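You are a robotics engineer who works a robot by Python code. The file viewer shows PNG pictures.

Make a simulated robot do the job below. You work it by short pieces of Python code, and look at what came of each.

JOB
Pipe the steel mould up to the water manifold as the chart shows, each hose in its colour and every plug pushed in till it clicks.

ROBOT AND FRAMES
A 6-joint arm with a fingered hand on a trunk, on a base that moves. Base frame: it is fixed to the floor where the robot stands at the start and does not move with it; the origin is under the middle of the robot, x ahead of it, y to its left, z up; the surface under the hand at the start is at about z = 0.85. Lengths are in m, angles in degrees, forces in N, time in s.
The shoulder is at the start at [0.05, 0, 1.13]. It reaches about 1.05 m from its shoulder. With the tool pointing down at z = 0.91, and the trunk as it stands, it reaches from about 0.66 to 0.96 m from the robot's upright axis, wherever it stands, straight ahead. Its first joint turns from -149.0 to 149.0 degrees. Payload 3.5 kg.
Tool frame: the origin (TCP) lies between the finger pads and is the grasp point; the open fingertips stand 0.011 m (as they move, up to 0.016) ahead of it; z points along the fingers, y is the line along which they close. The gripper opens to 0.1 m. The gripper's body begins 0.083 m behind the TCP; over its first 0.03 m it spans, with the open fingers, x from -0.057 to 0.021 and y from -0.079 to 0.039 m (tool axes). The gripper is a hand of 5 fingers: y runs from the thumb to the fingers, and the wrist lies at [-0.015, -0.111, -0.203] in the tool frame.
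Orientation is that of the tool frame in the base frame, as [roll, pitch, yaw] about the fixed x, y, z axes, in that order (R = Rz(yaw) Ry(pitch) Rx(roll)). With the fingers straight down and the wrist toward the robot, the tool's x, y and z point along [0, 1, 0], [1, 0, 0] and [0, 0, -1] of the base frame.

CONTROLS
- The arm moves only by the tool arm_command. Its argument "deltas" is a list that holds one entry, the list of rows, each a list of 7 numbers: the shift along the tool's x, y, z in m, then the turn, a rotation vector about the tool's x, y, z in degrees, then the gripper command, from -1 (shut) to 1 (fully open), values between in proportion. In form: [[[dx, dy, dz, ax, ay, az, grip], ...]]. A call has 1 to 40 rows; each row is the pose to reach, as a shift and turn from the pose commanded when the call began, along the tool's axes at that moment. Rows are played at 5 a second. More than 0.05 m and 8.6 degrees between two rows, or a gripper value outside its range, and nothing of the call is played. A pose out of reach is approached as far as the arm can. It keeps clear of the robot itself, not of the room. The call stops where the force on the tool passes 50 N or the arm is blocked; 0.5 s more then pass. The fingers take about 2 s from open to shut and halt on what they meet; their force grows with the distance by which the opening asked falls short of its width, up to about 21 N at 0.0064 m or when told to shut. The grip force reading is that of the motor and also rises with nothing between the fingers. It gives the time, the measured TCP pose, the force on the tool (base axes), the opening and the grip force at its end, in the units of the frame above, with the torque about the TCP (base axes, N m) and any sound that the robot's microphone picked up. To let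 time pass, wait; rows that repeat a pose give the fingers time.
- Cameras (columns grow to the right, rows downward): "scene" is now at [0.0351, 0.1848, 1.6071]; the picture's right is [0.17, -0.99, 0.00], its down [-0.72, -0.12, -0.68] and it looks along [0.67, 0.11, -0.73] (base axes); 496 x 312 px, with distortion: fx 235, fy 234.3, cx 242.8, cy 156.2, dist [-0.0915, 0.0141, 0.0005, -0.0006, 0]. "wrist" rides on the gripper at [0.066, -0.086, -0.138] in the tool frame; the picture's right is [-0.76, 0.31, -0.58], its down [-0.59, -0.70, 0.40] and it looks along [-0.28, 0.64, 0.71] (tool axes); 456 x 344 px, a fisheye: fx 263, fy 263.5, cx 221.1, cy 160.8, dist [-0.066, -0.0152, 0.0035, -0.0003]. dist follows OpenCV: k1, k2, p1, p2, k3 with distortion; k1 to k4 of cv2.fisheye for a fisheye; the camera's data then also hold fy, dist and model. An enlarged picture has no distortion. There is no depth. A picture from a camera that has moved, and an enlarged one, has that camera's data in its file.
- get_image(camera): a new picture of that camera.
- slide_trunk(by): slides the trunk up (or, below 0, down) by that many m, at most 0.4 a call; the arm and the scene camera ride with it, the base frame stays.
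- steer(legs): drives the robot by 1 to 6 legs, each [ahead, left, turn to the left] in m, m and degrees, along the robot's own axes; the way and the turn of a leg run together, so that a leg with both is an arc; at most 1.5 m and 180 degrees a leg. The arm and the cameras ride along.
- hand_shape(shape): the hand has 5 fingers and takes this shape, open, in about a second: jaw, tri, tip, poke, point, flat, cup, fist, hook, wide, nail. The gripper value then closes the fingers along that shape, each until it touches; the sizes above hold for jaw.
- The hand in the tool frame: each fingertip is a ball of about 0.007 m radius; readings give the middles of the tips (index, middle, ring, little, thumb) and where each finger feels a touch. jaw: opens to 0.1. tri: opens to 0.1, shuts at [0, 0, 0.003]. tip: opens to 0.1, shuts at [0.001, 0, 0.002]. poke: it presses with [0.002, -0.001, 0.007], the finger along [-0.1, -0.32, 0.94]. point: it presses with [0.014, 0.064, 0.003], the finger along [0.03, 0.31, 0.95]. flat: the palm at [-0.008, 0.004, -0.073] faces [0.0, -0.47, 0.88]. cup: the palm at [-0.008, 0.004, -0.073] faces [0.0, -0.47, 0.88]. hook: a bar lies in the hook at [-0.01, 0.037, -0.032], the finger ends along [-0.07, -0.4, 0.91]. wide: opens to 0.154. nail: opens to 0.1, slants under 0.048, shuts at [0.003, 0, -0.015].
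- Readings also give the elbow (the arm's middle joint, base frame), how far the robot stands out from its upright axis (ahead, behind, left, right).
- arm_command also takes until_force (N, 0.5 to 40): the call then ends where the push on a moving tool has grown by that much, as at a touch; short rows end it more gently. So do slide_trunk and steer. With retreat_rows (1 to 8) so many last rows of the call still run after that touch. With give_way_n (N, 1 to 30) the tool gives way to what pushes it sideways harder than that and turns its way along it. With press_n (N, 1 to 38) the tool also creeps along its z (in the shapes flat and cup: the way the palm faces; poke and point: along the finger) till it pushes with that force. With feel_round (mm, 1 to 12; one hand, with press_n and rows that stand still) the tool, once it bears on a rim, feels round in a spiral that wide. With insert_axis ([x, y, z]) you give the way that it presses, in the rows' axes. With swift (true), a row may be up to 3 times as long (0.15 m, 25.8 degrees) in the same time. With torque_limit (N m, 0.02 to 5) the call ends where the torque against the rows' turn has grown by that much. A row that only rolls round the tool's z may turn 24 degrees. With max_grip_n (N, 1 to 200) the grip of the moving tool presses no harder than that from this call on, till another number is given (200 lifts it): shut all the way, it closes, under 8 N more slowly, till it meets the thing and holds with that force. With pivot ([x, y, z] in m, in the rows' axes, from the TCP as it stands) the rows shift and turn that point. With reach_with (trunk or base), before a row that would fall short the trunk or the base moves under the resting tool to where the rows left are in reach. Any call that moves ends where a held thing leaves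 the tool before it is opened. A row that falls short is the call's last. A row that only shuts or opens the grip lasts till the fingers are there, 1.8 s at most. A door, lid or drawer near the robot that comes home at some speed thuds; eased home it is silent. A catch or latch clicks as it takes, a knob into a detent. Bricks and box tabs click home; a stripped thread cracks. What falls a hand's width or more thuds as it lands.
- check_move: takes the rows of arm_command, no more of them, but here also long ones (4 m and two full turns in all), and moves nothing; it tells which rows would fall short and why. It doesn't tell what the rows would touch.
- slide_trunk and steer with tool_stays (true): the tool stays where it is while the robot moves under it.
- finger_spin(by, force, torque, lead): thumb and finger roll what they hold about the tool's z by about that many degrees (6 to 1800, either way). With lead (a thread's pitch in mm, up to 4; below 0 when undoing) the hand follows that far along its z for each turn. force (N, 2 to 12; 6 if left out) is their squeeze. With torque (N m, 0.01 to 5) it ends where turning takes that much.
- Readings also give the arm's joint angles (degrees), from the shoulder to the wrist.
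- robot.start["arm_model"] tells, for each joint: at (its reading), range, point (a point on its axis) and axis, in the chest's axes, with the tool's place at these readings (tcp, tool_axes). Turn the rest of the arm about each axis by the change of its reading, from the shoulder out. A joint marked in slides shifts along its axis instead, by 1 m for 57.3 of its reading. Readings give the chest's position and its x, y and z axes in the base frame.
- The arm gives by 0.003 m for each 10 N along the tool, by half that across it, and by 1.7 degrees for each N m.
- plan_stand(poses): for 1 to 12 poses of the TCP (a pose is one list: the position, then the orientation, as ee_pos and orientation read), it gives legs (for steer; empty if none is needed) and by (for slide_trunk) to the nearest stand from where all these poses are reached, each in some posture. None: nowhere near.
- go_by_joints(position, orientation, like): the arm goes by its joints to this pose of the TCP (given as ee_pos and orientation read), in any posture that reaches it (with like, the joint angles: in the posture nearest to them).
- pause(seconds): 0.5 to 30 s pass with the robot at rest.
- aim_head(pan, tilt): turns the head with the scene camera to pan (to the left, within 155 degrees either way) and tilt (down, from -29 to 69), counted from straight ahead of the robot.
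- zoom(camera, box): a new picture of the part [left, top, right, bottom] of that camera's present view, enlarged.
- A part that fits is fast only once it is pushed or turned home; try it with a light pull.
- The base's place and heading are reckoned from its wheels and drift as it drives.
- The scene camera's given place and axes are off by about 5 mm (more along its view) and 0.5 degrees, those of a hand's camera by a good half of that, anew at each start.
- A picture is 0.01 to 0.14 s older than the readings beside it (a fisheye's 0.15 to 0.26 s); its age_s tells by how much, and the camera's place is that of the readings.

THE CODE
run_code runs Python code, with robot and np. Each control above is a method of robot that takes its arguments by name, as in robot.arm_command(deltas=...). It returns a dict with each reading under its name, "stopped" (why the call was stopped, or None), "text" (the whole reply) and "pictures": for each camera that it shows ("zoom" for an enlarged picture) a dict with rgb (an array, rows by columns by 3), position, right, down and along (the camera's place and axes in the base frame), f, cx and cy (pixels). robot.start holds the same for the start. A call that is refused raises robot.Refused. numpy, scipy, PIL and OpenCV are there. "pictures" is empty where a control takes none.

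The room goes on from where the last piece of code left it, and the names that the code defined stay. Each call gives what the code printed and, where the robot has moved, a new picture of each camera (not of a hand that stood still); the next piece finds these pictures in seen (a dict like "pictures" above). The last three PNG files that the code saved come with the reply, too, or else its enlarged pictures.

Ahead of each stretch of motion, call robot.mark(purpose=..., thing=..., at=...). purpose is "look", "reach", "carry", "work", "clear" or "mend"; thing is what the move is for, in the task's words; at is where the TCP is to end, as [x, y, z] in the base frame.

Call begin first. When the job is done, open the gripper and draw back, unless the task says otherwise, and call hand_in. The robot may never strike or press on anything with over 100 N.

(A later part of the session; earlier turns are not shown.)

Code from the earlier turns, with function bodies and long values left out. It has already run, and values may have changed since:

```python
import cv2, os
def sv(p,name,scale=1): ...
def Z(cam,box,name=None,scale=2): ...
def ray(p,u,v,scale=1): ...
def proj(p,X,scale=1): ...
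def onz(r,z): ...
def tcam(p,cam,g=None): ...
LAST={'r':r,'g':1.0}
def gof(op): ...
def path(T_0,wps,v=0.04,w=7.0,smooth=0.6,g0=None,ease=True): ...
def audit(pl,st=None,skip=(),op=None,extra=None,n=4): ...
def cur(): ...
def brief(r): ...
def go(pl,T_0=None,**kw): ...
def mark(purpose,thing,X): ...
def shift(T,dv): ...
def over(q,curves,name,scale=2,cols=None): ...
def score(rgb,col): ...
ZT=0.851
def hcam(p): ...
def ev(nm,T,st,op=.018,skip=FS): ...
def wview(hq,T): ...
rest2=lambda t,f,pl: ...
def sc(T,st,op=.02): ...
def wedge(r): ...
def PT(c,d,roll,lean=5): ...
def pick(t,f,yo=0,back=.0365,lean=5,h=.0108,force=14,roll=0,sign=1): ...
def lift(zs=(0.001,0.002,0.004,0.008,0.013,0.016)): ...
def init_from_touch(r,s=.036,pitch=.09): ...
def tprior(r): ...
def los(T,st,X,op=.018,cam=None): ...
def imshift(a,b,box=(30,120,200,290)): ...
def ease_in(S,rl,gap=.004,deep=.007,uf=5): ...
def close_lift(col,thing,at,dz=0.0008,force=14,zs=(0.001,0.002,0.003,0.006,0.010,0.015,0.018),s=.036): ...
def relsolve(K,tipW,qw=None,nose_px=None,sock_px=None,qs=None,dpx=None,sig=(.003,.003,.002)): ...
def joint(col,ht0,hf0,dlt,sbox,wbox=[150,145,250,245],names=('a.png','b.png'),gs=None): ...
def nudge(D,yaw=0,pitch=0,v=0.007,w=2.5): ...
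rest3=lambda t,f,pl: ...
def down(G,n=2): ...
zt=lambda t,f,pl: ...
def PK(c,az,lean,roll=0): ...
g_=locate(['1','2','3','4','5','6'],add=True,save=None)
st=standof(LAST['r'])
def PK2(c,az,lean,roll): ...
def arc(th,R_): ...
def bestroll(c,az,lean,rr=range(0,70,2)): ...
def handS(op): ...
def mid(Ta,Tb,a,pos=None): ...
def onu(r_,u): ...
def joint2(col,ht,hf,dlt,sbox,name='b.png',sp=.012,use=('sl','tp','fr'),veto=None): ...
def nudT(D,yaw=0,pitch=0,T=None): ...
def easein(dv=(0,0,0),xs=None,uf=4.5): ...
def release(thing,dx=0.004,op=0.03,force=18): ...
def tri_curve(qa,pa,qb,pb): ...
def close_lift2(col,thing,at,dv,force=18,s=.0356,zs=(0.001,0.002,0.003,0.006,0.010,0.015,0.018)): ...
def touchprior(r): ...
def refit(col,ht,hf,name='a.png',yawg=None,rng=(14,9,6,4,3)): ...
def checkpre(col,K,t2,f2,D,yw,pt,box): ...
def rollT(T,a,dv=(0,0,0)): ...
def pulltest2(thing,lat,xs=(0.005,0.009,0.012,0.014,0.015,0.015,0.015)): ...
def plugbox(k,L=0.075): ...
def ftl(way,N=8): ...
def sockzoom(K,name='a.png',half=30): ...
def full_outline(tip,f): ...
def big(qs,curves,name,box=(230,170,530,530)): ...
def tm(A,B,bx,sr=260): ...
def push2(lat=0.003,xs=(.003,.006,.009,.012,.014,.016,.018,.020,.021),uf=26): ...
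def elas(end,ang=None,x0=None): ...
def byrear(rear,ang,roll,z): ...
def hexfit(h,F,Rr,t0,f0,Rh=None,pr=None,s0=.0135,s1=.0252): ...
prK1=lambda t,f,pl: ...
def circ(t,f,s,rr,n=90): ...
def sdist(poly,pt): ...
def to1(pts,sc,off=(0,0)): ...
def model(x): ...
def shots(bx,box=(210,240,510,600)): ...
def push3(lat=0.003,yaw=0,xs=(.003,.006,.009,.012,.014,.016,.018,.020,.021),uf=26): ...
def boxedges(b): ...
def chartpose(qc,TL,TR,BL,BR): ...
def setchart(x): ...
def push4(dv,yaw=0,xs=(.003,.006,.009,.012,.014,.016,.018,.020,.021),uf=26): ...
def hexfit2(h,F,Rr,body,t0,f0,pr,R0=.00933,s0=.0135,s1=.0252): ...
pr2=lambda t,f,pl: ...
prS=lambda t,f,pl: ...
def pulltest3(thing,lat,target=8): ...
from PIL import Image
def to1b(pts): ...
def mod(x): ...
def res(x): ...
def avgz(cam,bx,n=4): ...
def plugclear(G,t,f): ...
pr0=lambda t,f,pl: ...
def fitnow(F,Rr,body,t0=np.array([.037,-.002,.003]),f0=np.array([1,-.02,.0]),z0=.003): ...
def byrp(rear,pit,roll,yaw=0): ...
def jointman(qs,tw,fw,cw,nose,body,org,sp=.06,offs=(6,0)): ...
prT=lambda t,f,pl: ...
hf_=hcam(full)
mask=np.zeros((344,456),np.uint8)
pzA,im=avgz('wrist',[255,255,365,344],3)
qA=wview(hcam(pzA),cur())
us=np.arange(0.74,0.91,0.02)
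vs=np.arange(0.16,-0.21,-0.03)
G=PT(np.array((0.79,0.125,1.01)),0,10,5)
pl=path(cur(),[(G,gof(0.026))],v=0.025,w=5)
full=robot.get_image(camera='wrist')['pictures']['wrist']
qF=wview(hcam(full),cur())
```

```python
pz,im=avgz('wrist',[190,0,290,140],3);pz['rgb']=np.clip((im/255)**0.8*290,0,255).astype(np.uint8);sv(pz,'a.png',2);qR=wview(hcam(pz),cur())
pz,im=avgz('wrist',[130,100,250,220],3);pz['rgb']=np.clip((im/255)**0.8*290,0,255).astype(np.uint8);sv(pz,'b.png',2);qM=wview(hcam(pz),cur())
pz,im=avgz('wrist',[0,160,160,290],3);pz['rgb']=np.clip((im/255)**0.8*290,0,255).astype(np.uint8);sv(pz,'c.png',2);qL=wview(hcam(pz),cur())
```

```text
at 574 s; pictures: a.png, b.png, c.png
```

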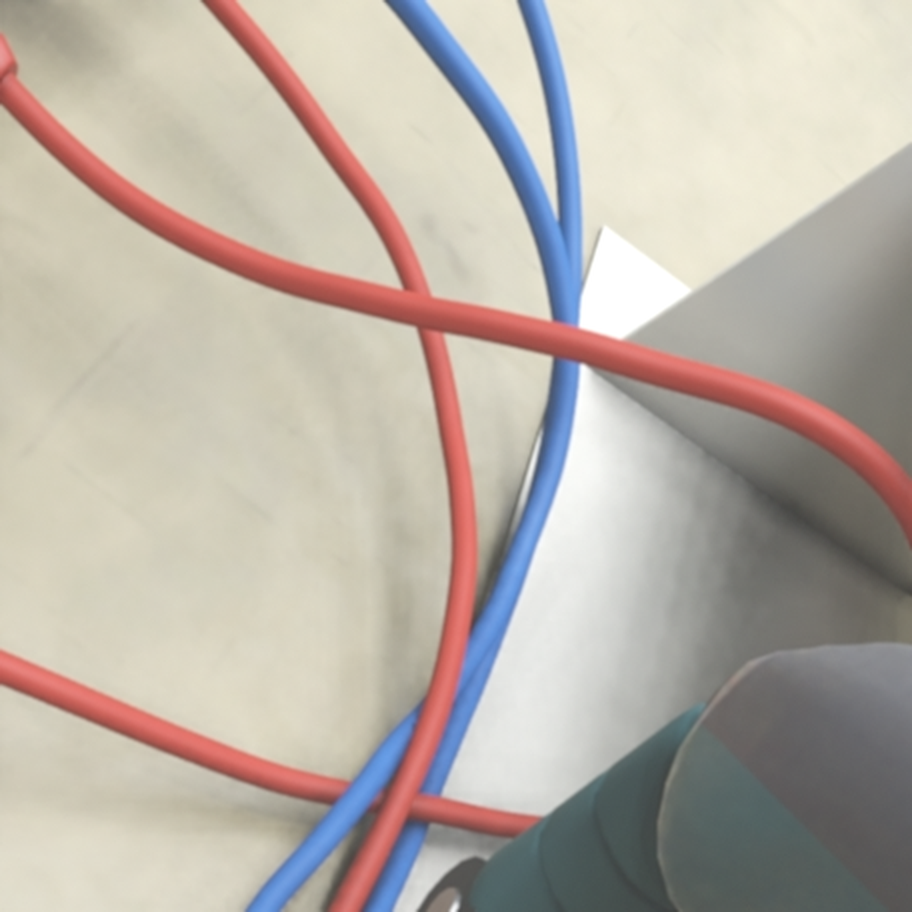

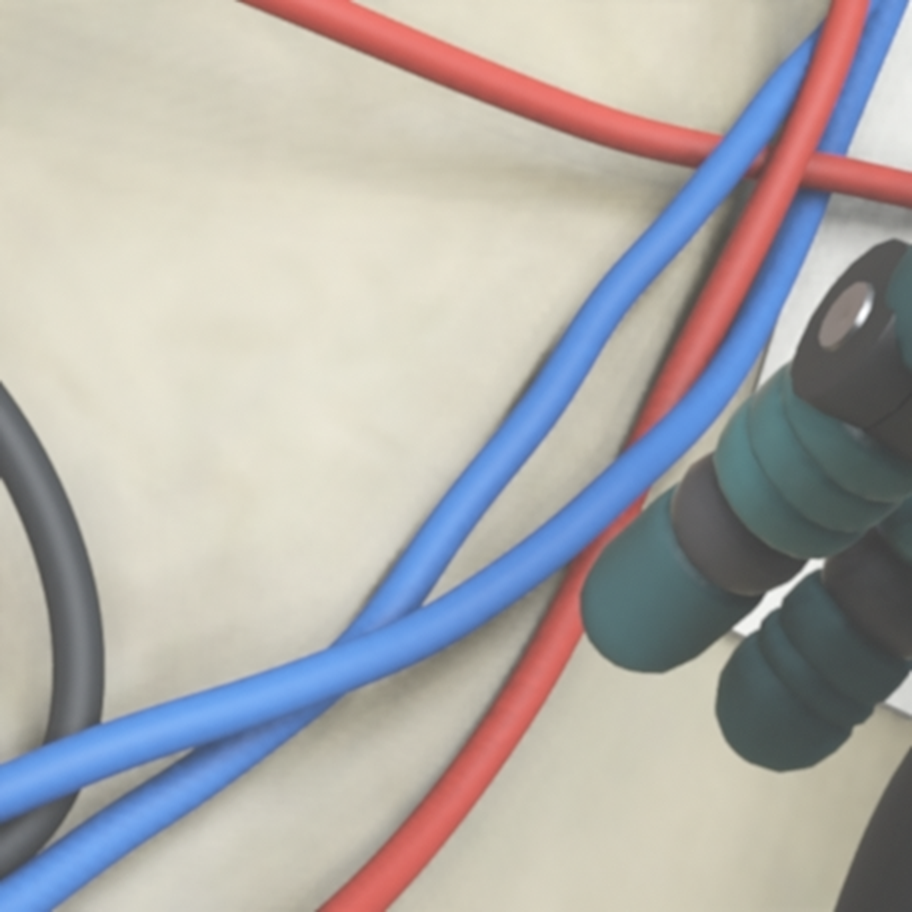

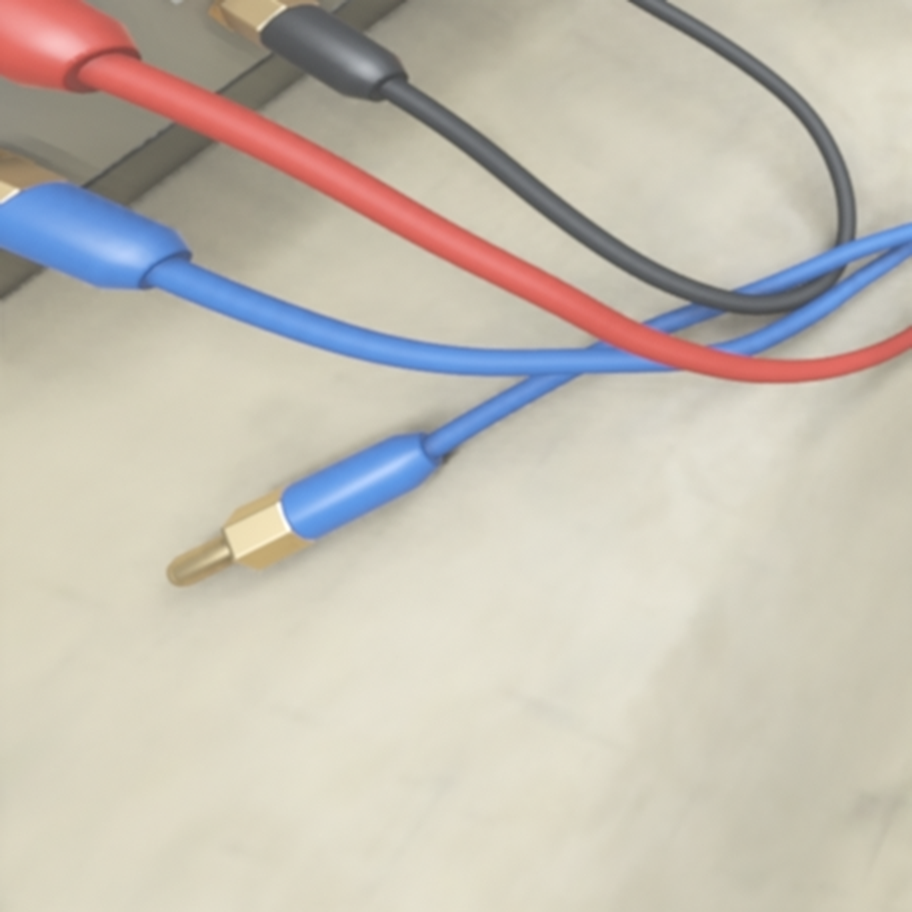

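```python
B2m=[(0,790),(100,745),(200,712),(340,672),(430,628),(520,572),(620,485),(710,395),(770,290),(810,205)]
B2a=[(0,785),(100,700),(200,620),(310,530),(430,430),(520,330),(585,230)]
B1m=[(10,900),(150,805),(250,745),(390,600),(480,485),(600,310),(700,195)]
B1a=[(200,810),(270,720),(320,640),(370,535),(450,370),(480,290),(500,200),(520,130)]
R2m=[(350,912),(460,790),(550,655),(680,380),(780,200)]
R2a=[(380,912),(480,770),(515,660),(540,560),(570,420),(600,270)]
def dense(P,n=200):
    P=np.array(P,float);t=np.r_[0,np.cumsum(np.linalg.norm(np.diff(P,axis=0),axis=1))]
    from scipy.interpolate import CubicSpline
    return CubicSpline(t,P)(np.linspace(0,t[-1],n))
np.set_printoptions(precision=4,suppress=True)
for nm,m,a in(('B2',B2m,B2a),('B1',B1m,B1a),('R2',R2m,R2a)): print(nm);print(tri_curve(qM,m,qA,dense(a)))
print(qM['position'],qA['position'])
```

```text
B2
[[  0.8359   0.1211   0.8688   0.9842]
 [  0.8275   0.1088   0.872    0.2689]
 [  0.8176   0.0965   0.872    1.1005]
 [  0.8015   0.0772   0.867    0.6044]
 [  0.792    0.0616   0.8655   0.7942]
 [  0.7829   0.0431   0.8645   1.1726]
 [  0.7785   0.0275   0.8831  89.442 ]
 [  0.7766   0.0147   0.9031 184.2324]
 [  0.7815   0.0069   0.9261 261.5334]
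 [  0.7864   0.0024   0.9434 318.7447]]
B1
[[  0.8258   0.1335   0.8675   0.3698]
 [  0.8156   0.1102   0.862    0.9833]
 [  0.8066   0.092    0.8558   0.5875]
 [  0.7993   0.0582   0.858    0.8125]
 [  0.7957   0.0289   0.856    0.5851]
 [  0.7993   0.0105   0.8986 117.1504]
 [  0.7985  -0.002    0.9239 226.6301]]
R2
[[  0.7784   0.1069   0.8558   0.1423]
 [  0.7708   0.078    0.851    8.2943]
 [  0.7679   0.0474   0.851    8.6607]
 [  0.7859   0.0259   0.9189 172.2509]
 [  0.793    0.0131   0.9532 303.7013]]
[0.839  0.1822 1.1595] [0.9689 0.0693 1.1807]
at 574 s; pictures: none, as the robot has not moved
```

```python
Hs=np.array([0.803,0.079,0.8675]);Gp=PT(Hs+[0,0,0.001],54,0,7)
Gh=shift(Gp,[0,0,0.022])
pl=path(cur(),[(mid(cur(),Gh,0.85,pos=[0.80,0.085,0.93]),gof(0.024)),(Gh,gof(0.024),0.014)],v=0.025,w=7);audit(pl)
mark('mend','blue hose (fallen plug): pinch it to draw it back',Gp[:3,3])
r=go(pl)
pz,im=avgz('wrist',[130,120,290,280],2);qH=wview(hcam(pz),cur());qH['rgb']=np.clip((im/255)**0.8*290,0,255).astype(np.uint8)
L2=np.array([[0.8359,0.1211,0.8688],[0.8275,0.1088,0.872],[0.8176,0.0965,0.872],[0.8015,0.0772,0.867],[0.792,0.0616,0.8655],[0.7829,0.0431,0.8645]])
tipsG=[np.array([Gp[:3,:3]@(np.array(LAST['r']['fingertips'][i])+.007*np.array([np.cos(a),np.sin(a),0]))+Gp[:3,3] for a in np.linspace(0,6.3,30)]) for i in(0,1,4)]
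over(qH,[L2]+tipsG,'a.png')
```

```text
12 rows; clear [(0.0279, 11, ('middle', 'table')), (0.029, 11, ('thumb', 'table')), (0.0301, 11, ('index', 'table')), (0.036, 11, ('wrist', 'chart'))]
 qmin [ 20.  76.   0.   1. -24. -76.  -1.] qmax [ 32.  91.   0.   2.   8. -39.  70.] maxstep [ 2.  2.  0.  0.  5.  5. 10.]
tcp [0.8031 0.079  0.8913] F [-0.3 -0.1  0.1] {'stopped': None, 'clock': 576.7, 'torque': [0.04, -0.02, 0.04], 'opening': 0.0245, 'gripper_force': 0.0, "joints allow a turn about the tool's z of": [160.0, -160.0]} q [31.6, 76.1, 0.0, 2.1, 8.4, -39.1, -1.7] chestz 1.2153
  tips [[0.0078, 0.0193, 0.0039], [-0.0094, 0.0193, 0.0042], [0.0002, -0.0209, 0.0026]]
at 577 s; pictures: scene, wrist, a.png
```

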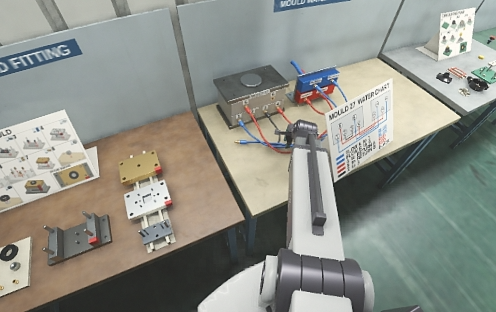

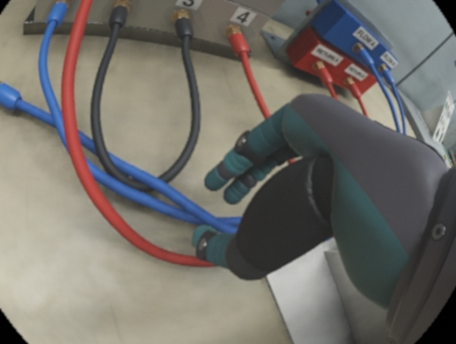

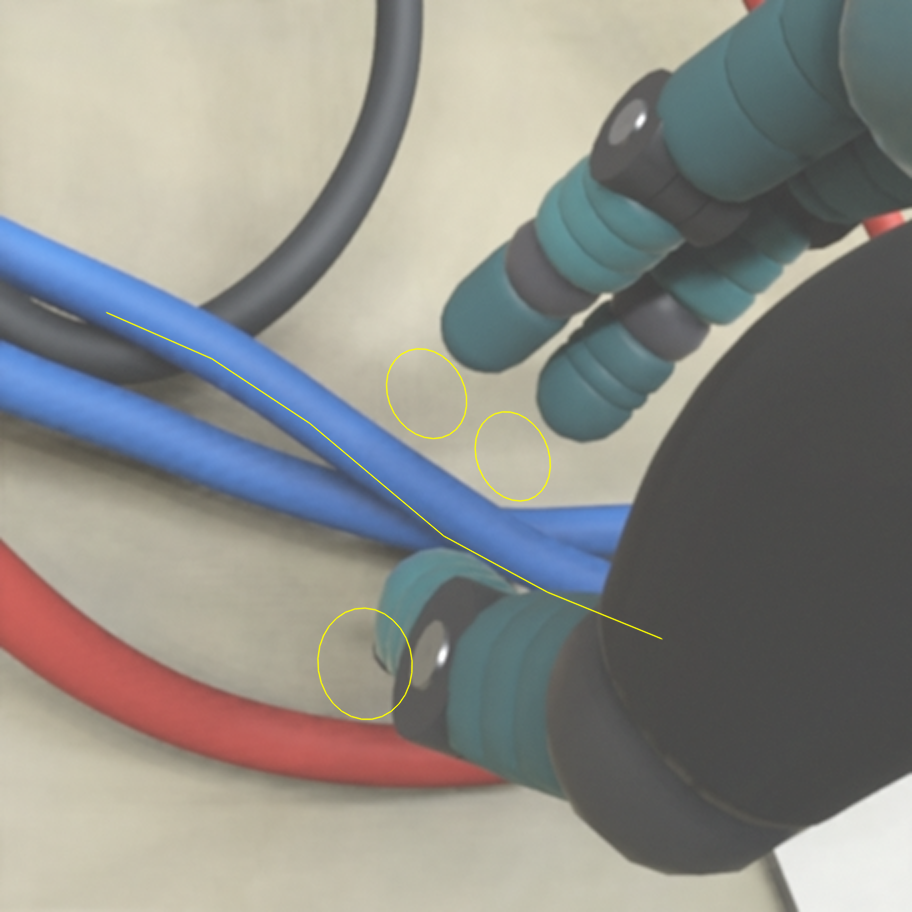

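```python
B2h=[(0,242),(100,288),(215,339),(300,395),(400,465),(500,535),(605,588)]
B1h=[(0,375),(150,440),(300,495),(400,522),(560,533),(625,527)]
R2h=[(0,575),(100,670),(220,728),(380,757)]
o=tri_curve(qH,B2h,qM,dense(B2m));print(o);print(tri_curve(qH,B2h,qA,dense(B2a)))
print(tri_curve(qH,B1h,qM,dense(B1m)));print(tri_curve(qH,R2h,qA,dense(R2a)))
Ti=np.linalg.inv(Gp);print((o[:,:3]@Ti[:3,:3].T+Ti[:3,3]))
```

```text
[[ 0.8359  0.1377  0.8888 95.7766]
 [ 0.836   0.1235  0.876   6.5669]
 [ 0.8276  0.1102  0.8783  0.3681]
 [ 0.8193  0.0999  0.8783  0.1114]
 [ 0.8083  0.0884  0.88    1.4245]
 [ 0.7983  0.0741  0.877   1.4723]
 [ 0.7896  0.0583  0.8753  1.5697]]
[[0.8462 0.1338 0.8688 0.7616]
 [0.8383 0.1222 0.8713 1.0747]
 [0.8291 0.1089 0.8748 0.7342]
 [0.8206 0.0984 0.8748 0.4538]
 [0.8103 0.0851 0.8735 0.9775]
 [0.7997 0.0705 0.871  0.4045]
 [0.7906 0.0543 0.8695 0.7083]]
[[0.8261 0.1355 0.8723 9.5541]
 [0.8188 0.1163 0.8655 1.3366]
 [0.8088 0.0979 0.8683 0.2726]
 [0.8041 0.0833 0.8668 1.3856]
 [0.8    0.0577 0.8665 1.5179]
 [0.7989 0.0484 0.87   0.8845]]
[[0.7994 0.1386 0.8813 1.0138]
 [0.7898 0.1265 0.8703 0.4361]
 [0.7822 0.1105 0.8613 0.3163]
 [0.7755 0.0868 0.8543 0.7374]]
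[[ 0.0688 -0.0079 -0.012 ]
 [ 0.0559  0.0006 -0.0007]
 [ 0.0406  0.0016 -0.0049]
 [ 0.0275  0.001  -0.0065]
 [ 0.012  -0.0012 -0.0102]
 [-0.0056 -0.0009 -0.0093]
 [-0.0236  0.0013 -0.0097]]
at 577 s; pictures: none, as the robot has not moved
```

```python
from scipy.ndimage import map_coordinates
SC=score(qH['rgb'],'blue')
def width(c,d):
    n=np.array([-d[1],d[0]])/np.hypot(*d);ts=np.arange(-25,25,.1);pp=(np.array(c)+.5)/2-.5+ts[:,None]*n;v=map_coordinates(SC,[pp[:,1],pp[:,0]],order=1);th=(np.median(v[200:300])+np.median(np.r_[v[:30],v[-30:]]))/2
    i=np.where(v>th)[0];i=i[(i>20)&(i<480)];a,b=pp[i[0]],pp[i[-1]];return a,b
for c,d in [((300,395),(100,68)),((260,366),(100,65)),((330,416),(100,70))]:
    a,b=width(c,d);(o_,da),(_,db)=ray(qH,*a),ray(qH,*b);ang=np.arccos(da@db);D=.0043/np.sin(ang/2);m_=(da+db)/np.linalg.norm(da+db);print(c,np.linalg.norm(a-b)*2,o_+m_*D)
for z in(0.866,0.869,0.872):
    X=np.array([onz(ray(qH,*c_,2),z+dz) for c_,dz in zip(B2h[3:],(.003,.0015,-.001,-.002))]);print(z,(X@Ti[:3,:3].T+Ti[:3,3]).round(4).tolist())
# chart foot corner as a bench-level reference in both views
print(onz(ray(qH,772,851,2),ZT+.002),onz(ray(qM,733,630,2),ZT+.002))
print('R2 on bench',onz(ray(qH,380,757,2),.8555),[onz(ray(qM,*c_,2),.8555) for c_ in R2m[:3]])
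```

```text
(300, 395) 58.60000000000085 [0.8267 0.091  0.8555]
(260, 366) 59.60000000000085 [0.8306 0.0975 0.8576]
(330, 416) 57.80000000000084 [0.8237 0.086  0.8536]
0.866 [[0.0252, 0.0061, 0.0026], [0.0076, 0.0056, 0.0019], [-0.0112, 0.0055, 0.0021], [-0.0301, 0.0075, 0.0008]]
0.869 [[0.0259, 0.0044, -0.0003], [0.0087, 0.0039, -0.001], [-0.0098, 0.0039, -0.0007], [-0.0284, 0.0059, -0.002]]
0.872 [[0.0267, 0.0028, -0.0033], [0.0097, 0.0023, -0.0038], [-0.0084, 0.0023, -0.0036], [-0.0267, 0.0042, -0.0048]]
[0.7505 0.0247 0.853 ] [0.7388 0.0231 0.853 ]
R2 on bench [0.7754 0.0873 0.8555] [array([0.7784, 0.1069, 0.8555]), array([0.7718, 0.0795, 0.8555]), array([0.769 , 0.0493, 0.8555])]
at 577 s; pictures: none, as the robot has not moved
```

```python
G=shift(Gp,Gp[:3,1]*0.003+[0,0,0.0022]);print(G[:3,3])
g=LAST['g'];pl=path(cur(),[(G,g,0.008)])+[(G,g)]
r=go(pl);wedge(r)
r=go([(G,-1.0)]*4,T_0=LAST['cmd'],max_grip_n=14);wedge(r)
pz,im=avgz('wrist',[130,120,290,280],2);pz['rgb']=np.clip((im/255)**0.8*290,0,255).astype(np.uint8);sv(pz,'a.png',2)
```

```text
[0.8054 0.0772 0.8707]
tcp [0.8064 0.0782 0.8701] F [ 0.3 -0.4  0.1] {'stopped': None, 'clock': 578.3, 'torque': [-0.02, 0.04, 0.01], 'opening': 0.0245, 'gripper_force': 0.1, "joints allow a turn about the tool's z of": [170.0, -170.0]} q [31.4, 73.9, 0.0, 2.6, 8.0, -36.8, -1.5] chestz 1.2153
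  tips [[0.0078, 0.0193, 0.0039], [-0.0094, 0.0193, 0.0042], [0.0002, -0.0209, 0.0026]]
  touch-tip mm [None, None, None]
tcp [0.8065 0.078  0.8702] F [-0.7 -1.4 -0.6] {'stopped': None, 'clock': 580.2, 'mean force': [-0.17, -0.41, -0.01], 'torque': [0.03, 0.02, 0.03], 'opening': 0.0, 'gripper_force': 10.1, "joints allow a turn about the tool's z of": [170.0, -170.0]} q [31.4, 73.9, 0.0, 2.6, 8.0, -36.8, -1.6] chestz 1.2153
  tips [[0.0084, 0.0035, 0.0011], [-0.0086, 0.0105, 0.0058], [0.0002, -0.0141, 0.0041]]
  touch-tip mm [None, None, None]
at 580 s; pictures: scene, wrist, a.png
```

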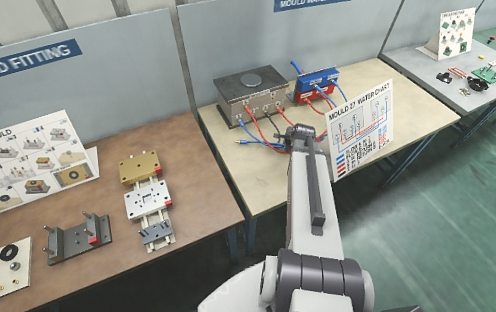

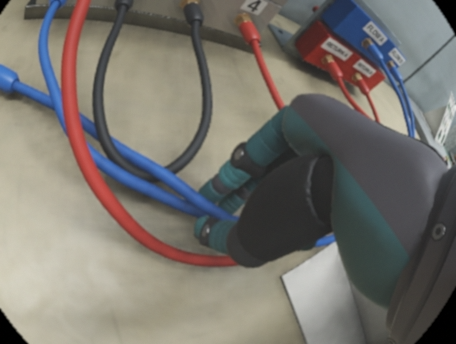

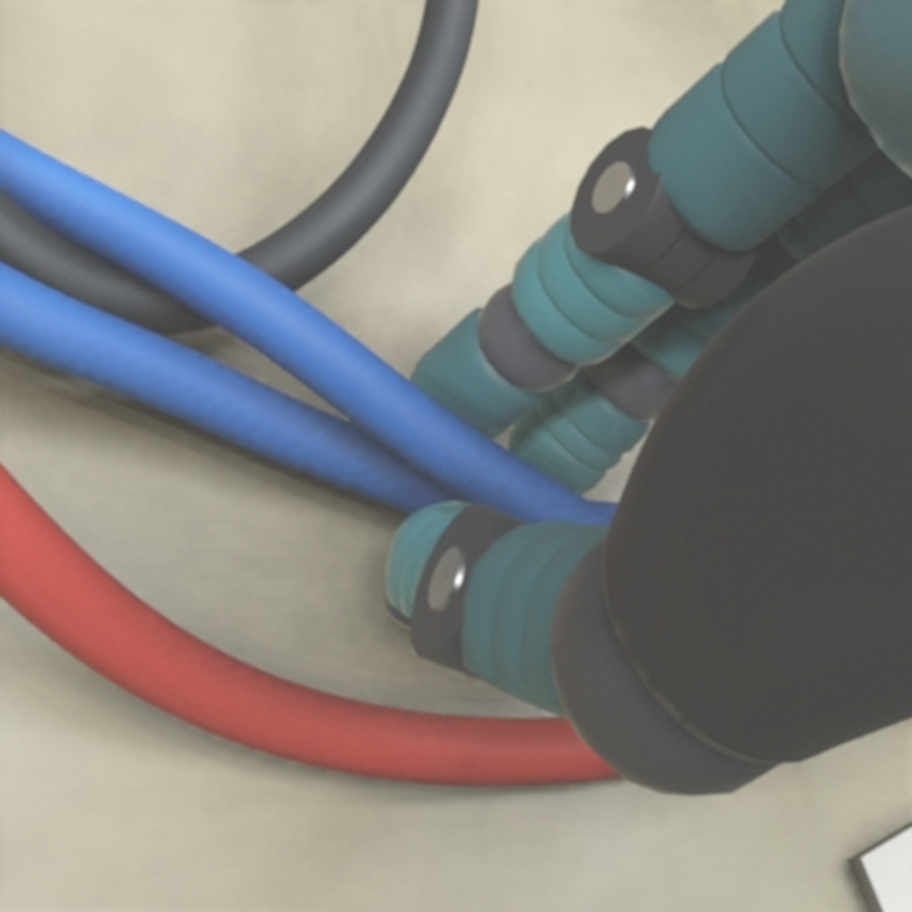

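```python
r=robot.pause(seconds=0.5);LAST['r']=r;brief(r)
pz,im=avgz('wrist',[180,170,260,250],3);hz=hcam(pz);hz['rgb']=np.clip((im/255)**0.7*320,0,255).astype(np.uint8)
tipsC=[np.array([np.array(r['fingertips'][i])+.007*(np.cos(a)*hz['right']+np.sin(a)*hz['down']) for a in np.linspace(0,6.3,30)]) for i in(0,1,4)]
over(hz,tipsC,'a.png')
```

```text
tcp [0.8064 0.0782 0.8701] F [-0.8 -0.5 -0.4] {'stopped': None, 'clock': 580.7, 'mean force': [-0.64, -0.55, 0.13], 'torque': [0.05, -0.01, 0.06], 'opening': 0.0, 'gripper_force': 13.7} q [31.4, 73.9, 0.0, 2.6, 8.1, -36.8, -1.7] chestz 1.2134
  tips [[0.0084, 0.0035, 0.0011], [-0.0059, 0.0075, 0.0041], [0.0025, -0.0129, 0.0042]]
at 581 s; pictures: scene, wrist, a.png
```

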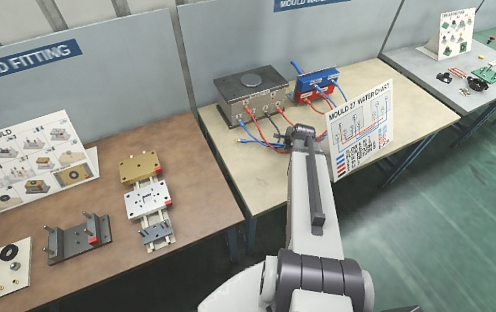

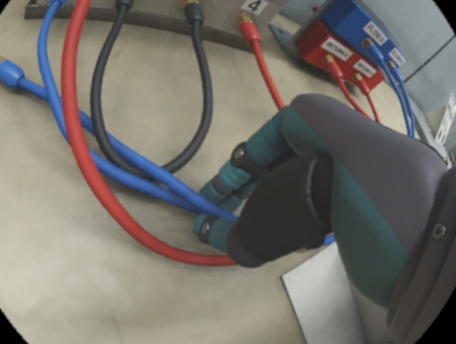

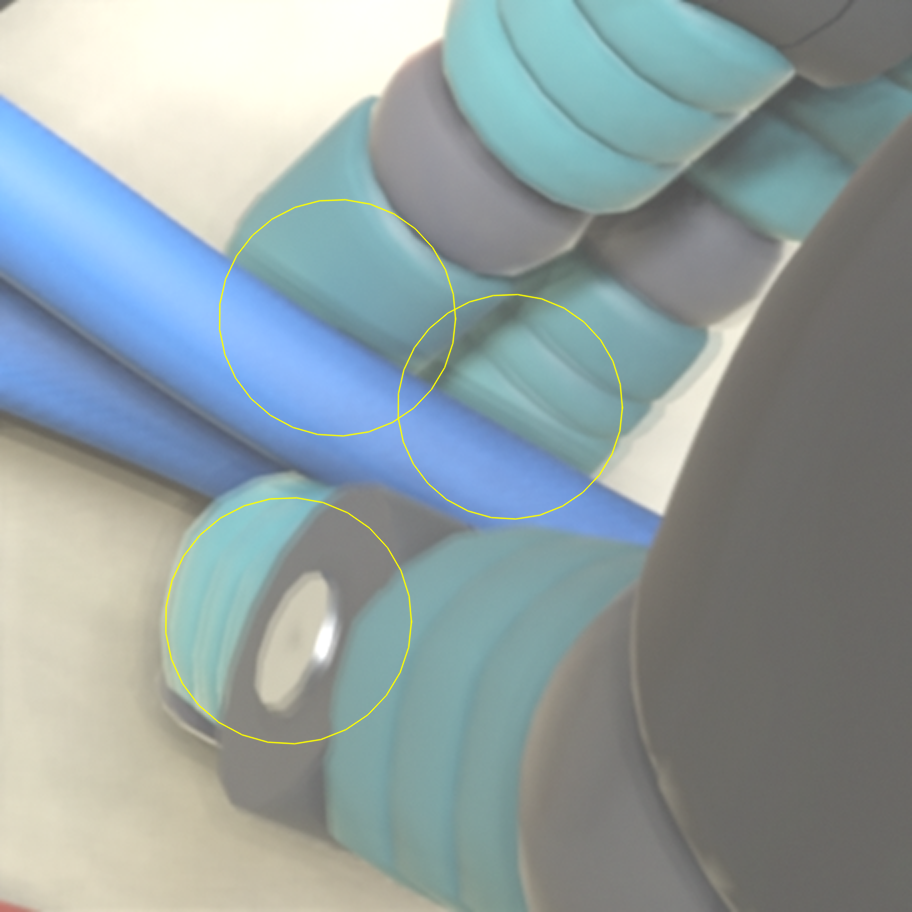

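```python
T=cur();G=shift(T,[-0.004,-0.012,0.032])
mark('mend','blue hose (fallen plug): draw it back out of the black loop',[0.825,0.0,1.03])
r=go(path(T,[(G,-1.0,0.008)]),until_force=5)
pz,im=avgz('wrist',[130,120,290,280],2);pz['rgb']=np.clip((im/255)**0.8*290,0,255).astype(np.uint8);sv(pz,'a.png',2)
Image.fromarray(robot.get_image(camera='wrist')['pictures']['wrist']['rgb']).resize((912,688),Image.LANCZOS).save('b.png')
```

```text
tcp [0.8024 0.0656 0.9016] F [ 0.6  1.7 -1.5] {'stopped': None, 'clock': 583.1, 'torque': [0.04, 0.02, -0.01], 'opening': 0.0, 'gripper_force': 13.6, "joints allow a turn about the tool's z of": [150.0, -150.0]} q [32.8, 77.5, 0.0, 2.3, 8.7, -40.5, -2.9] chestz 1.2134
  tips [[0.0084, 0.0035, 0.0011], [-0.0082, 0.0077, 0.0051], [0.0006, -0.0126, 0.0046]]
at 583 s; pictures: scene, wrist, a.png, b.png
```

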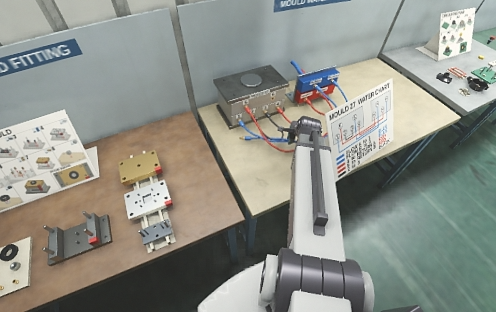

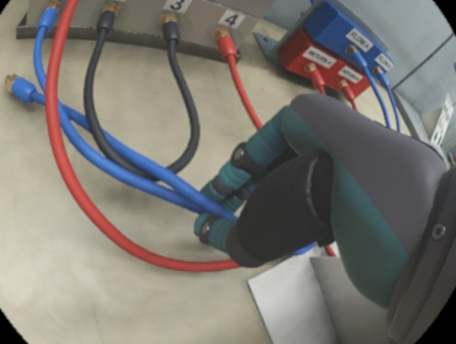

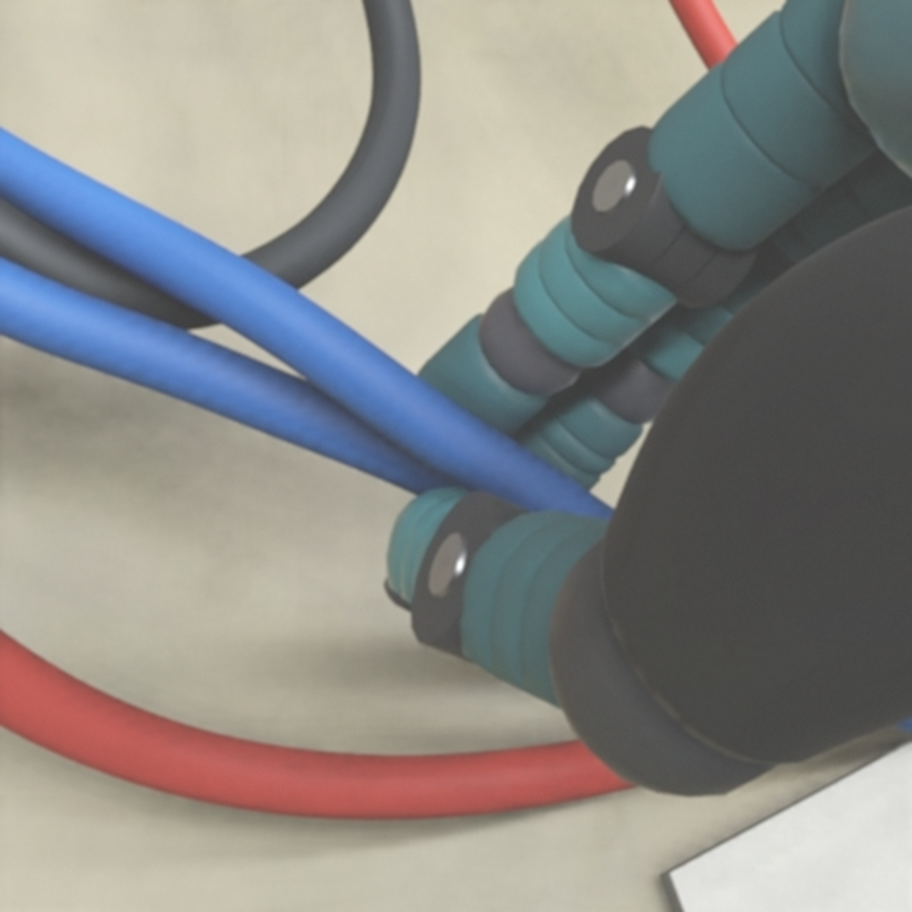

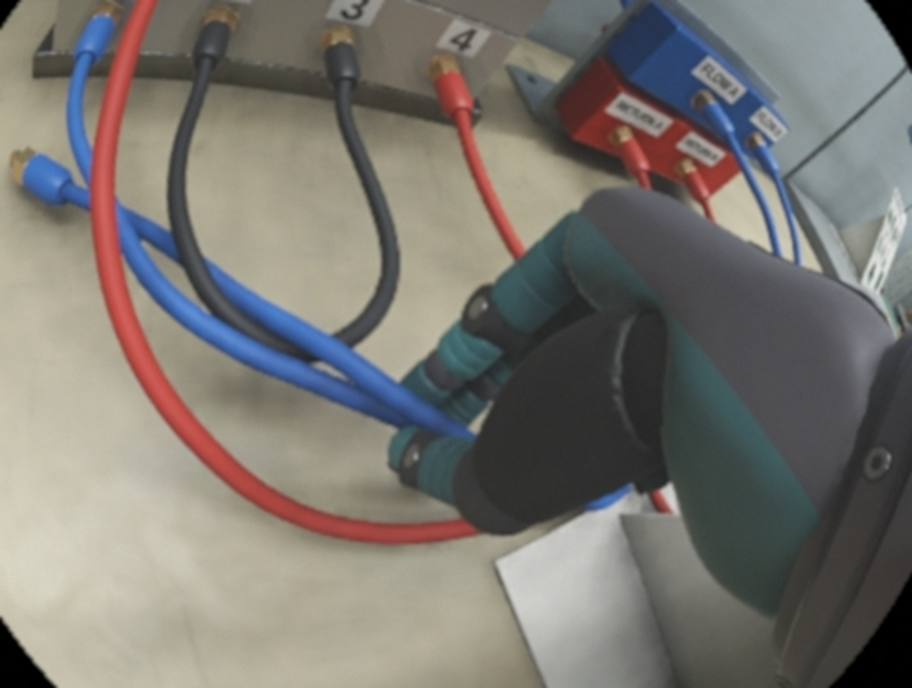

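```python
hq=hcam(pz)
for nm,pts in(('B2',[(300,333),(400,400),(470,445),(540,490)]),('B1',[(200,367),(300,411),(380,452)])):
    for c_ in pts:
        o_,d=ray(hq,*c_,2);print(nm,[(o_+d*(y-o_[1])/d[1]).round(4).tolist() for y in(-0.002,-0.004,-0.007)])
```

```text
B2 [[0.0327, -0.002, -0.001], [0.0334, -0.004, -0.0043], [0.0346, -0.007, -0.0091]]
B2 [[0.018, -0.002, -0.0017], [0.0191, -0.004, -0.0049], [0.0208, -0.007, -0.0098]]
B2 [[0.0075, -0.002, -0.0025], [0.0089, -0.004, -0.0057], [0.011, -0.007, -0.0106]]
B2 [[-0.0033, -0.002, -0.0034], [-0.0016, -0.004, -0.0066], [0.0009, -0.007, -0.0114]]
B1 [[0.0371, -0.002, 0.0197], [0.0377, -0.004, 0.016], [0.0387, -0.007, 0.0103]]
B1 [[0.024, -0.002, 0.0145], [0.025, -0.004, 0.0108], [0.0265, -0.007, 0.0054]]
B1 [[0.0128, -0.002, 0.0115], [0.014, -0.004, 0.0079], [0.0159, -0.007, 0.0026]]
at 583 s; pictures: none, as the robot has not moved
```

```python
T=cur();G=shift(T,[0.003,0.008,-0.030]);G2=shift(G,[0,0,0.0065])
pl=path(T,[(G,-1.0,0.01)])+[(G,gof(0.022)),(G2,gof(0.022)),(G2,gof(0.022))]
r=go(pl)
pz,im=avgz('wrist',[130,120,290,280],2);pz['rgb']=np.clip((im/255)**0.8*290,0,255).astype(np.uint8);sv(pz,'a.png',2);hq=hcam(pz)
```

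```text
tcp [0.8044 0.0752 0.8788] F [ 0.6 -0.4  0.6] {'stopped': None, 'clock': 585.7, 'torque': [0.0, -0.01, 0.02], 'opening': 0.0234, 'gripper_force': 0.0, "joints allow a turn about the tool's z of": [160.0, -160.0]} q [31.7, 74.9, 0.0, 2.5, 8.1, -37.8, -1.9] chestz 1.2134
  tips [[0.0092, 0.0184, 0.0041], [-0.0089, 0.0175, 0.0038], [-0.0001, -0.0181, 0.0031]]
at 586 s; pictures: scene, wrist, a.png
```

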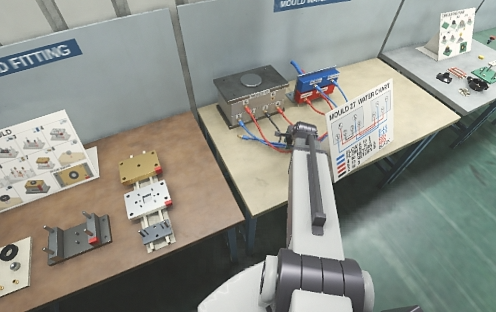

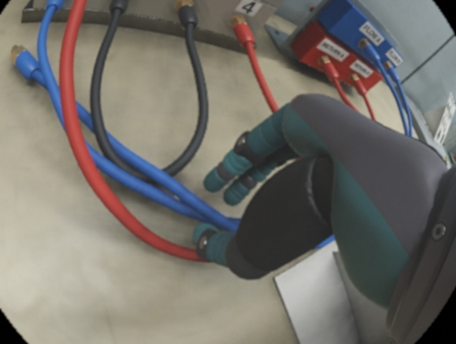

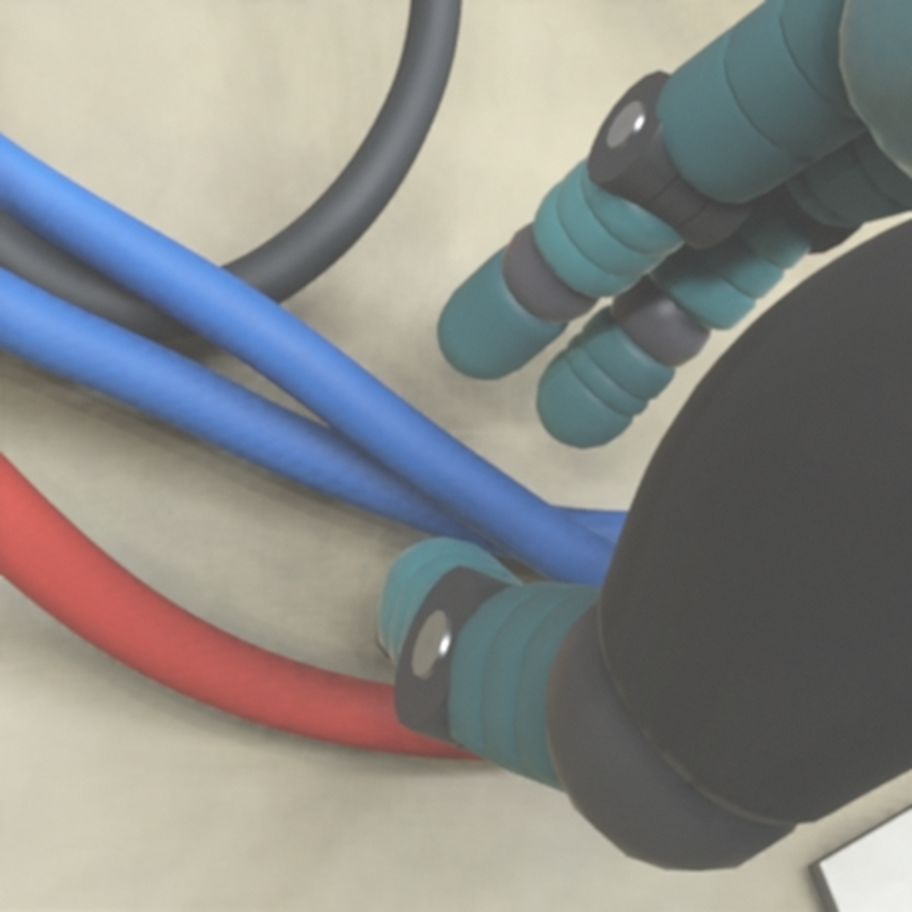

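```python
T=cur();G=shift(T,[0,0,-0.0015])
r=go([(G,-1.0)]*6,T_0=T,max_grip_n=14)
G2=shift(G,[-0.003,-0.012,0.032])
r=go(path(G,[(G2,-1.0,0.008)]),T_0=G,until_force=5)
pz,im=avgz('wrist',[130,120,290,280],2);pz['rgb']=np.clip((im/255)**0.8*290,0,255).astype(np.uint8);sv(pz,'a.png',2);hq=hcam(pz)
Image.fromarray(robot.get_image(camera='wrist')['pictures']['wrist']['rgb']).resize((912,688),Image.LANCZOS).save('b.png')
```

```text
tcp [0.8048 0.0746 0.8763] F [-0.3  0.5  0.2] {'stopped': None, 'clock': 587.5, 'mean force': [-0.16, 0.24, -0.05], 'torque': [0.01, -0.02, 0.02], 'opening': 0.0059, 'gripper_force': 8.3, "joints allow a turn about the tool's z of": [160.0, -170.0]} q [31.9, 74.7, 0.0, 2.6, 8.3, -37.6, -2.2] chestz 1.2134
  tips [[0.0086, 0.012, 0.0029], [-0.0083, 0.0095, 0.0052], [0.0008, -0.0121, 0.0037]]
tcp [0.8022 0.0632 0.9083] F [ 1.2  1.5 -0.3] {'stopped': None, 'clock': 589.5, 'torque': [-0.01, -0.02, 0.04], 'opening': 0.0029, 'gripper_force': 13.8, "joints allow a turn about the tool's z of": [150.0, -150.0]} q [33.0, 78.2, 0.0, 2.4, 8.8, -41.3, -3.1] chestz 1.2134
  tips [[0.0086, 0.012, 0.0029], [-0.007, 0.0082, 0.0041], [0.0025, -0.0103, 0.0042]]
at 589 s; pictures: scene, wrist, a.png, b.png
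```

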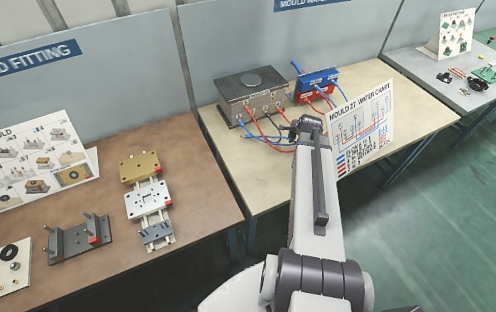

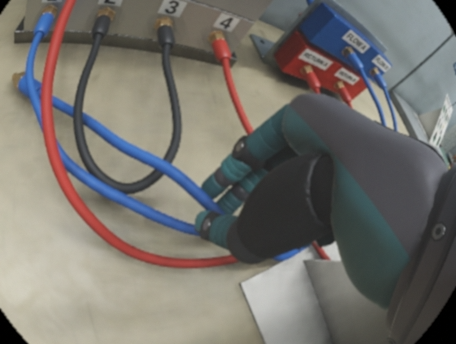

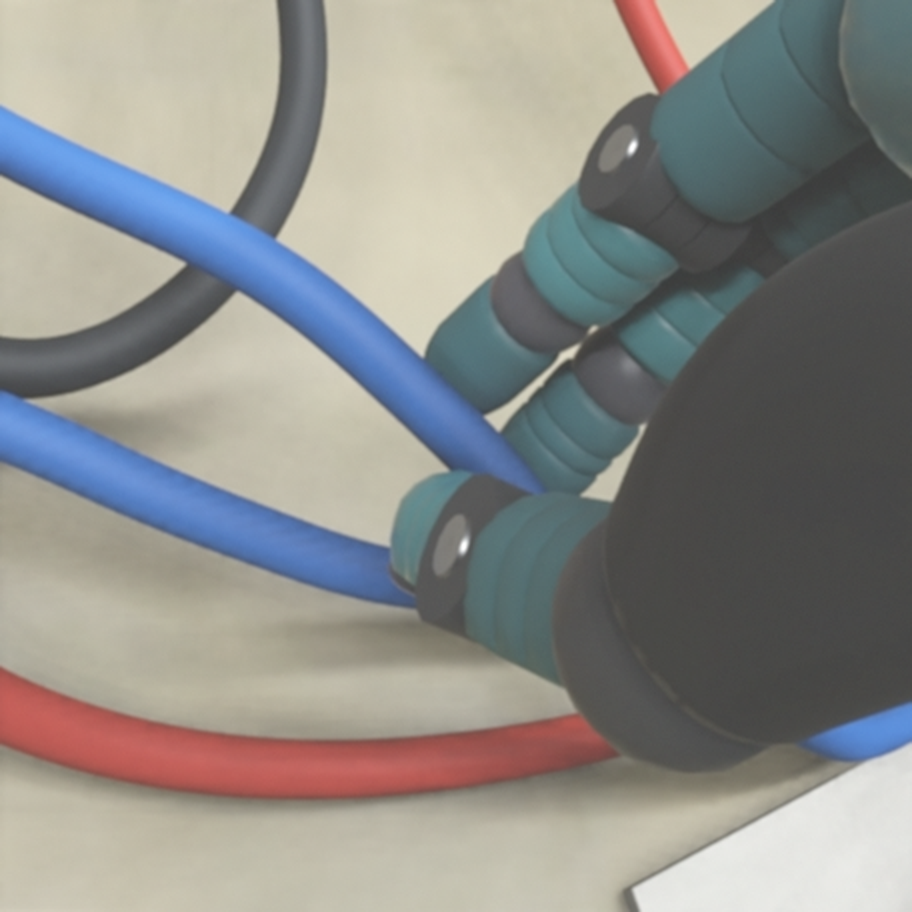

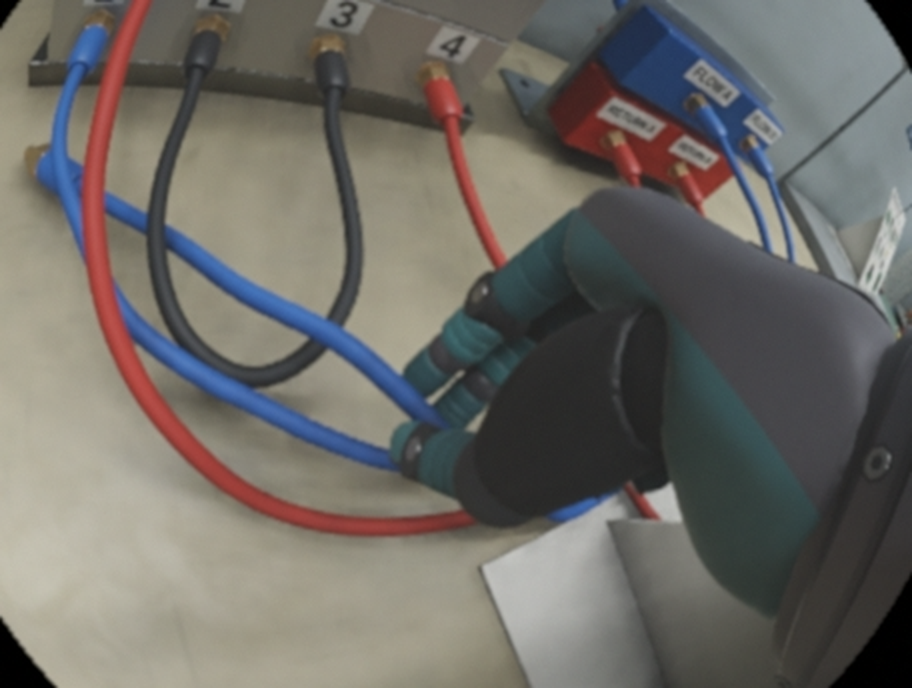

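```python
W=[PT([0.805,0.03,0.95],56,10,2),PT([0.822,0.0,0.995],58,18,-3)]
pl=path(cur(),[(w,-1.0) for w in W],v=0.01,w=4);audit(pl)
r=go(pl,until_force=5)
Image.fromarray(robot.get_image(camera='wrist')['pictures']['wrist']['rgb']).resize((912,688),Image.LANCZOS).save('b.png')
a=Z('scene',[215,60,375,170],'a.png')
```

```text
14 rows; clear [(-0.0042, 5, ('fore', 'chart')), (-0.0018, 4, ('wrist', 'chart')), (0.0339, 6, ('palm', 'chart')), (0.035, 7, ('boom', 'chart'))]
 qmin [ 33.  79.   0.   2.  -1. -72.  -6.] qmax [ 34.  91.   0.   9.   9. -42.  -3.] maxstep [0. 1. 0. 1. 1. 3. 0.]
tcp [ 0.8226 -0.0011  0.9957] F [ 0.3  0.9 -1.6] {'stopped': None, 'clock': 594.6, 'torque': [0.02, -0.03, -0.03], 'opening': 0.0022, 'gripper_force': 14.4, "joints allow a turn about the tool's z of": [100.0, -50.0]} q [33.6, 90.8, 0.0, 8.8, -0.9, -71.9, -6.2] chestz 1.2134
  tips [[0.0086, 0.012, 0.0029], [-0.007, 0.0079, 0.0062], [0.0025, -0.0103, 0.0042]]
at 595 s; pictures: scene, wrist, b.png, a.png
```

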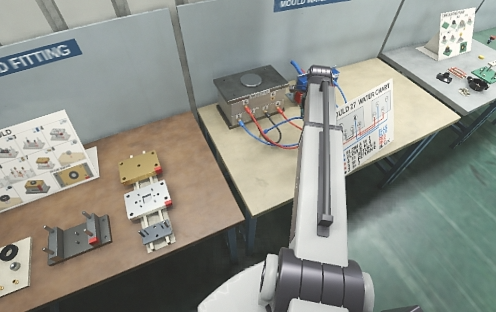

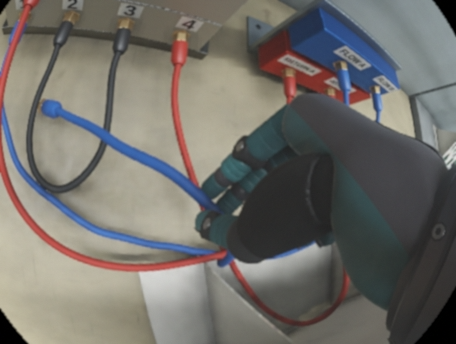

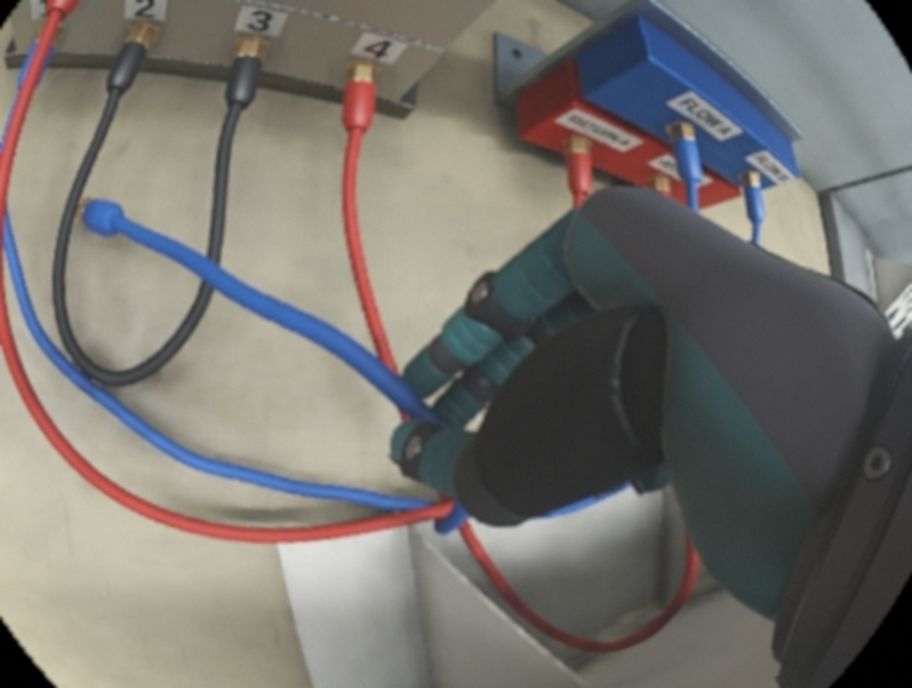

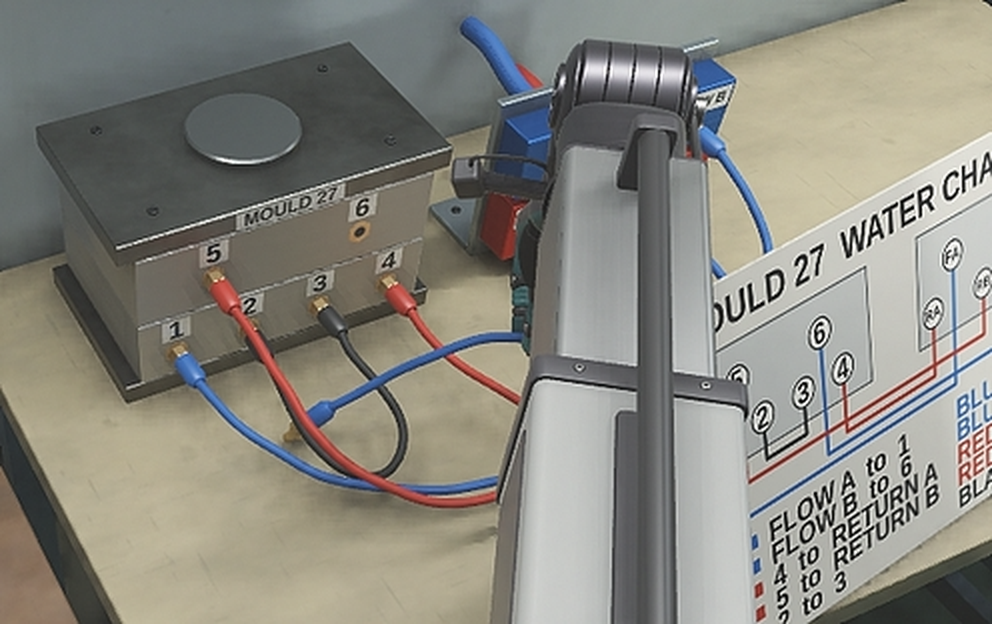

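```python
c=Z('scene',[290,70,420,200],'c.png');qc=tcam(c,'s',g_)
W=[PT([0.818,0.0,1.03],62,18,-3),PT([0.812,0.008,1.055],80,18,-3),PT([0.80,0.025,1.055],100,18,-5)]
pl=path(cur(),[(w,-1.0) for w in W],v=0.01,w=4);audit(pl)
```

```text
16 rows; clear [(0.0464, 15, ('thumb', 'chart')), (0.0472, 0, ('palm', 'chart')), (0.0523, 0, ('fore', 'chart')), (0.0663, 0, ('boom', 'chart'))]
 qmin [ 34.  91.   0.   8.  -1. -81. -51.] qmax [ 35.  96.   0.   9.  12. -72.  -7.] maxstep [0. 1. 0. 0. 1. 1. 4.]
at 595 s; pictures: c.png
```

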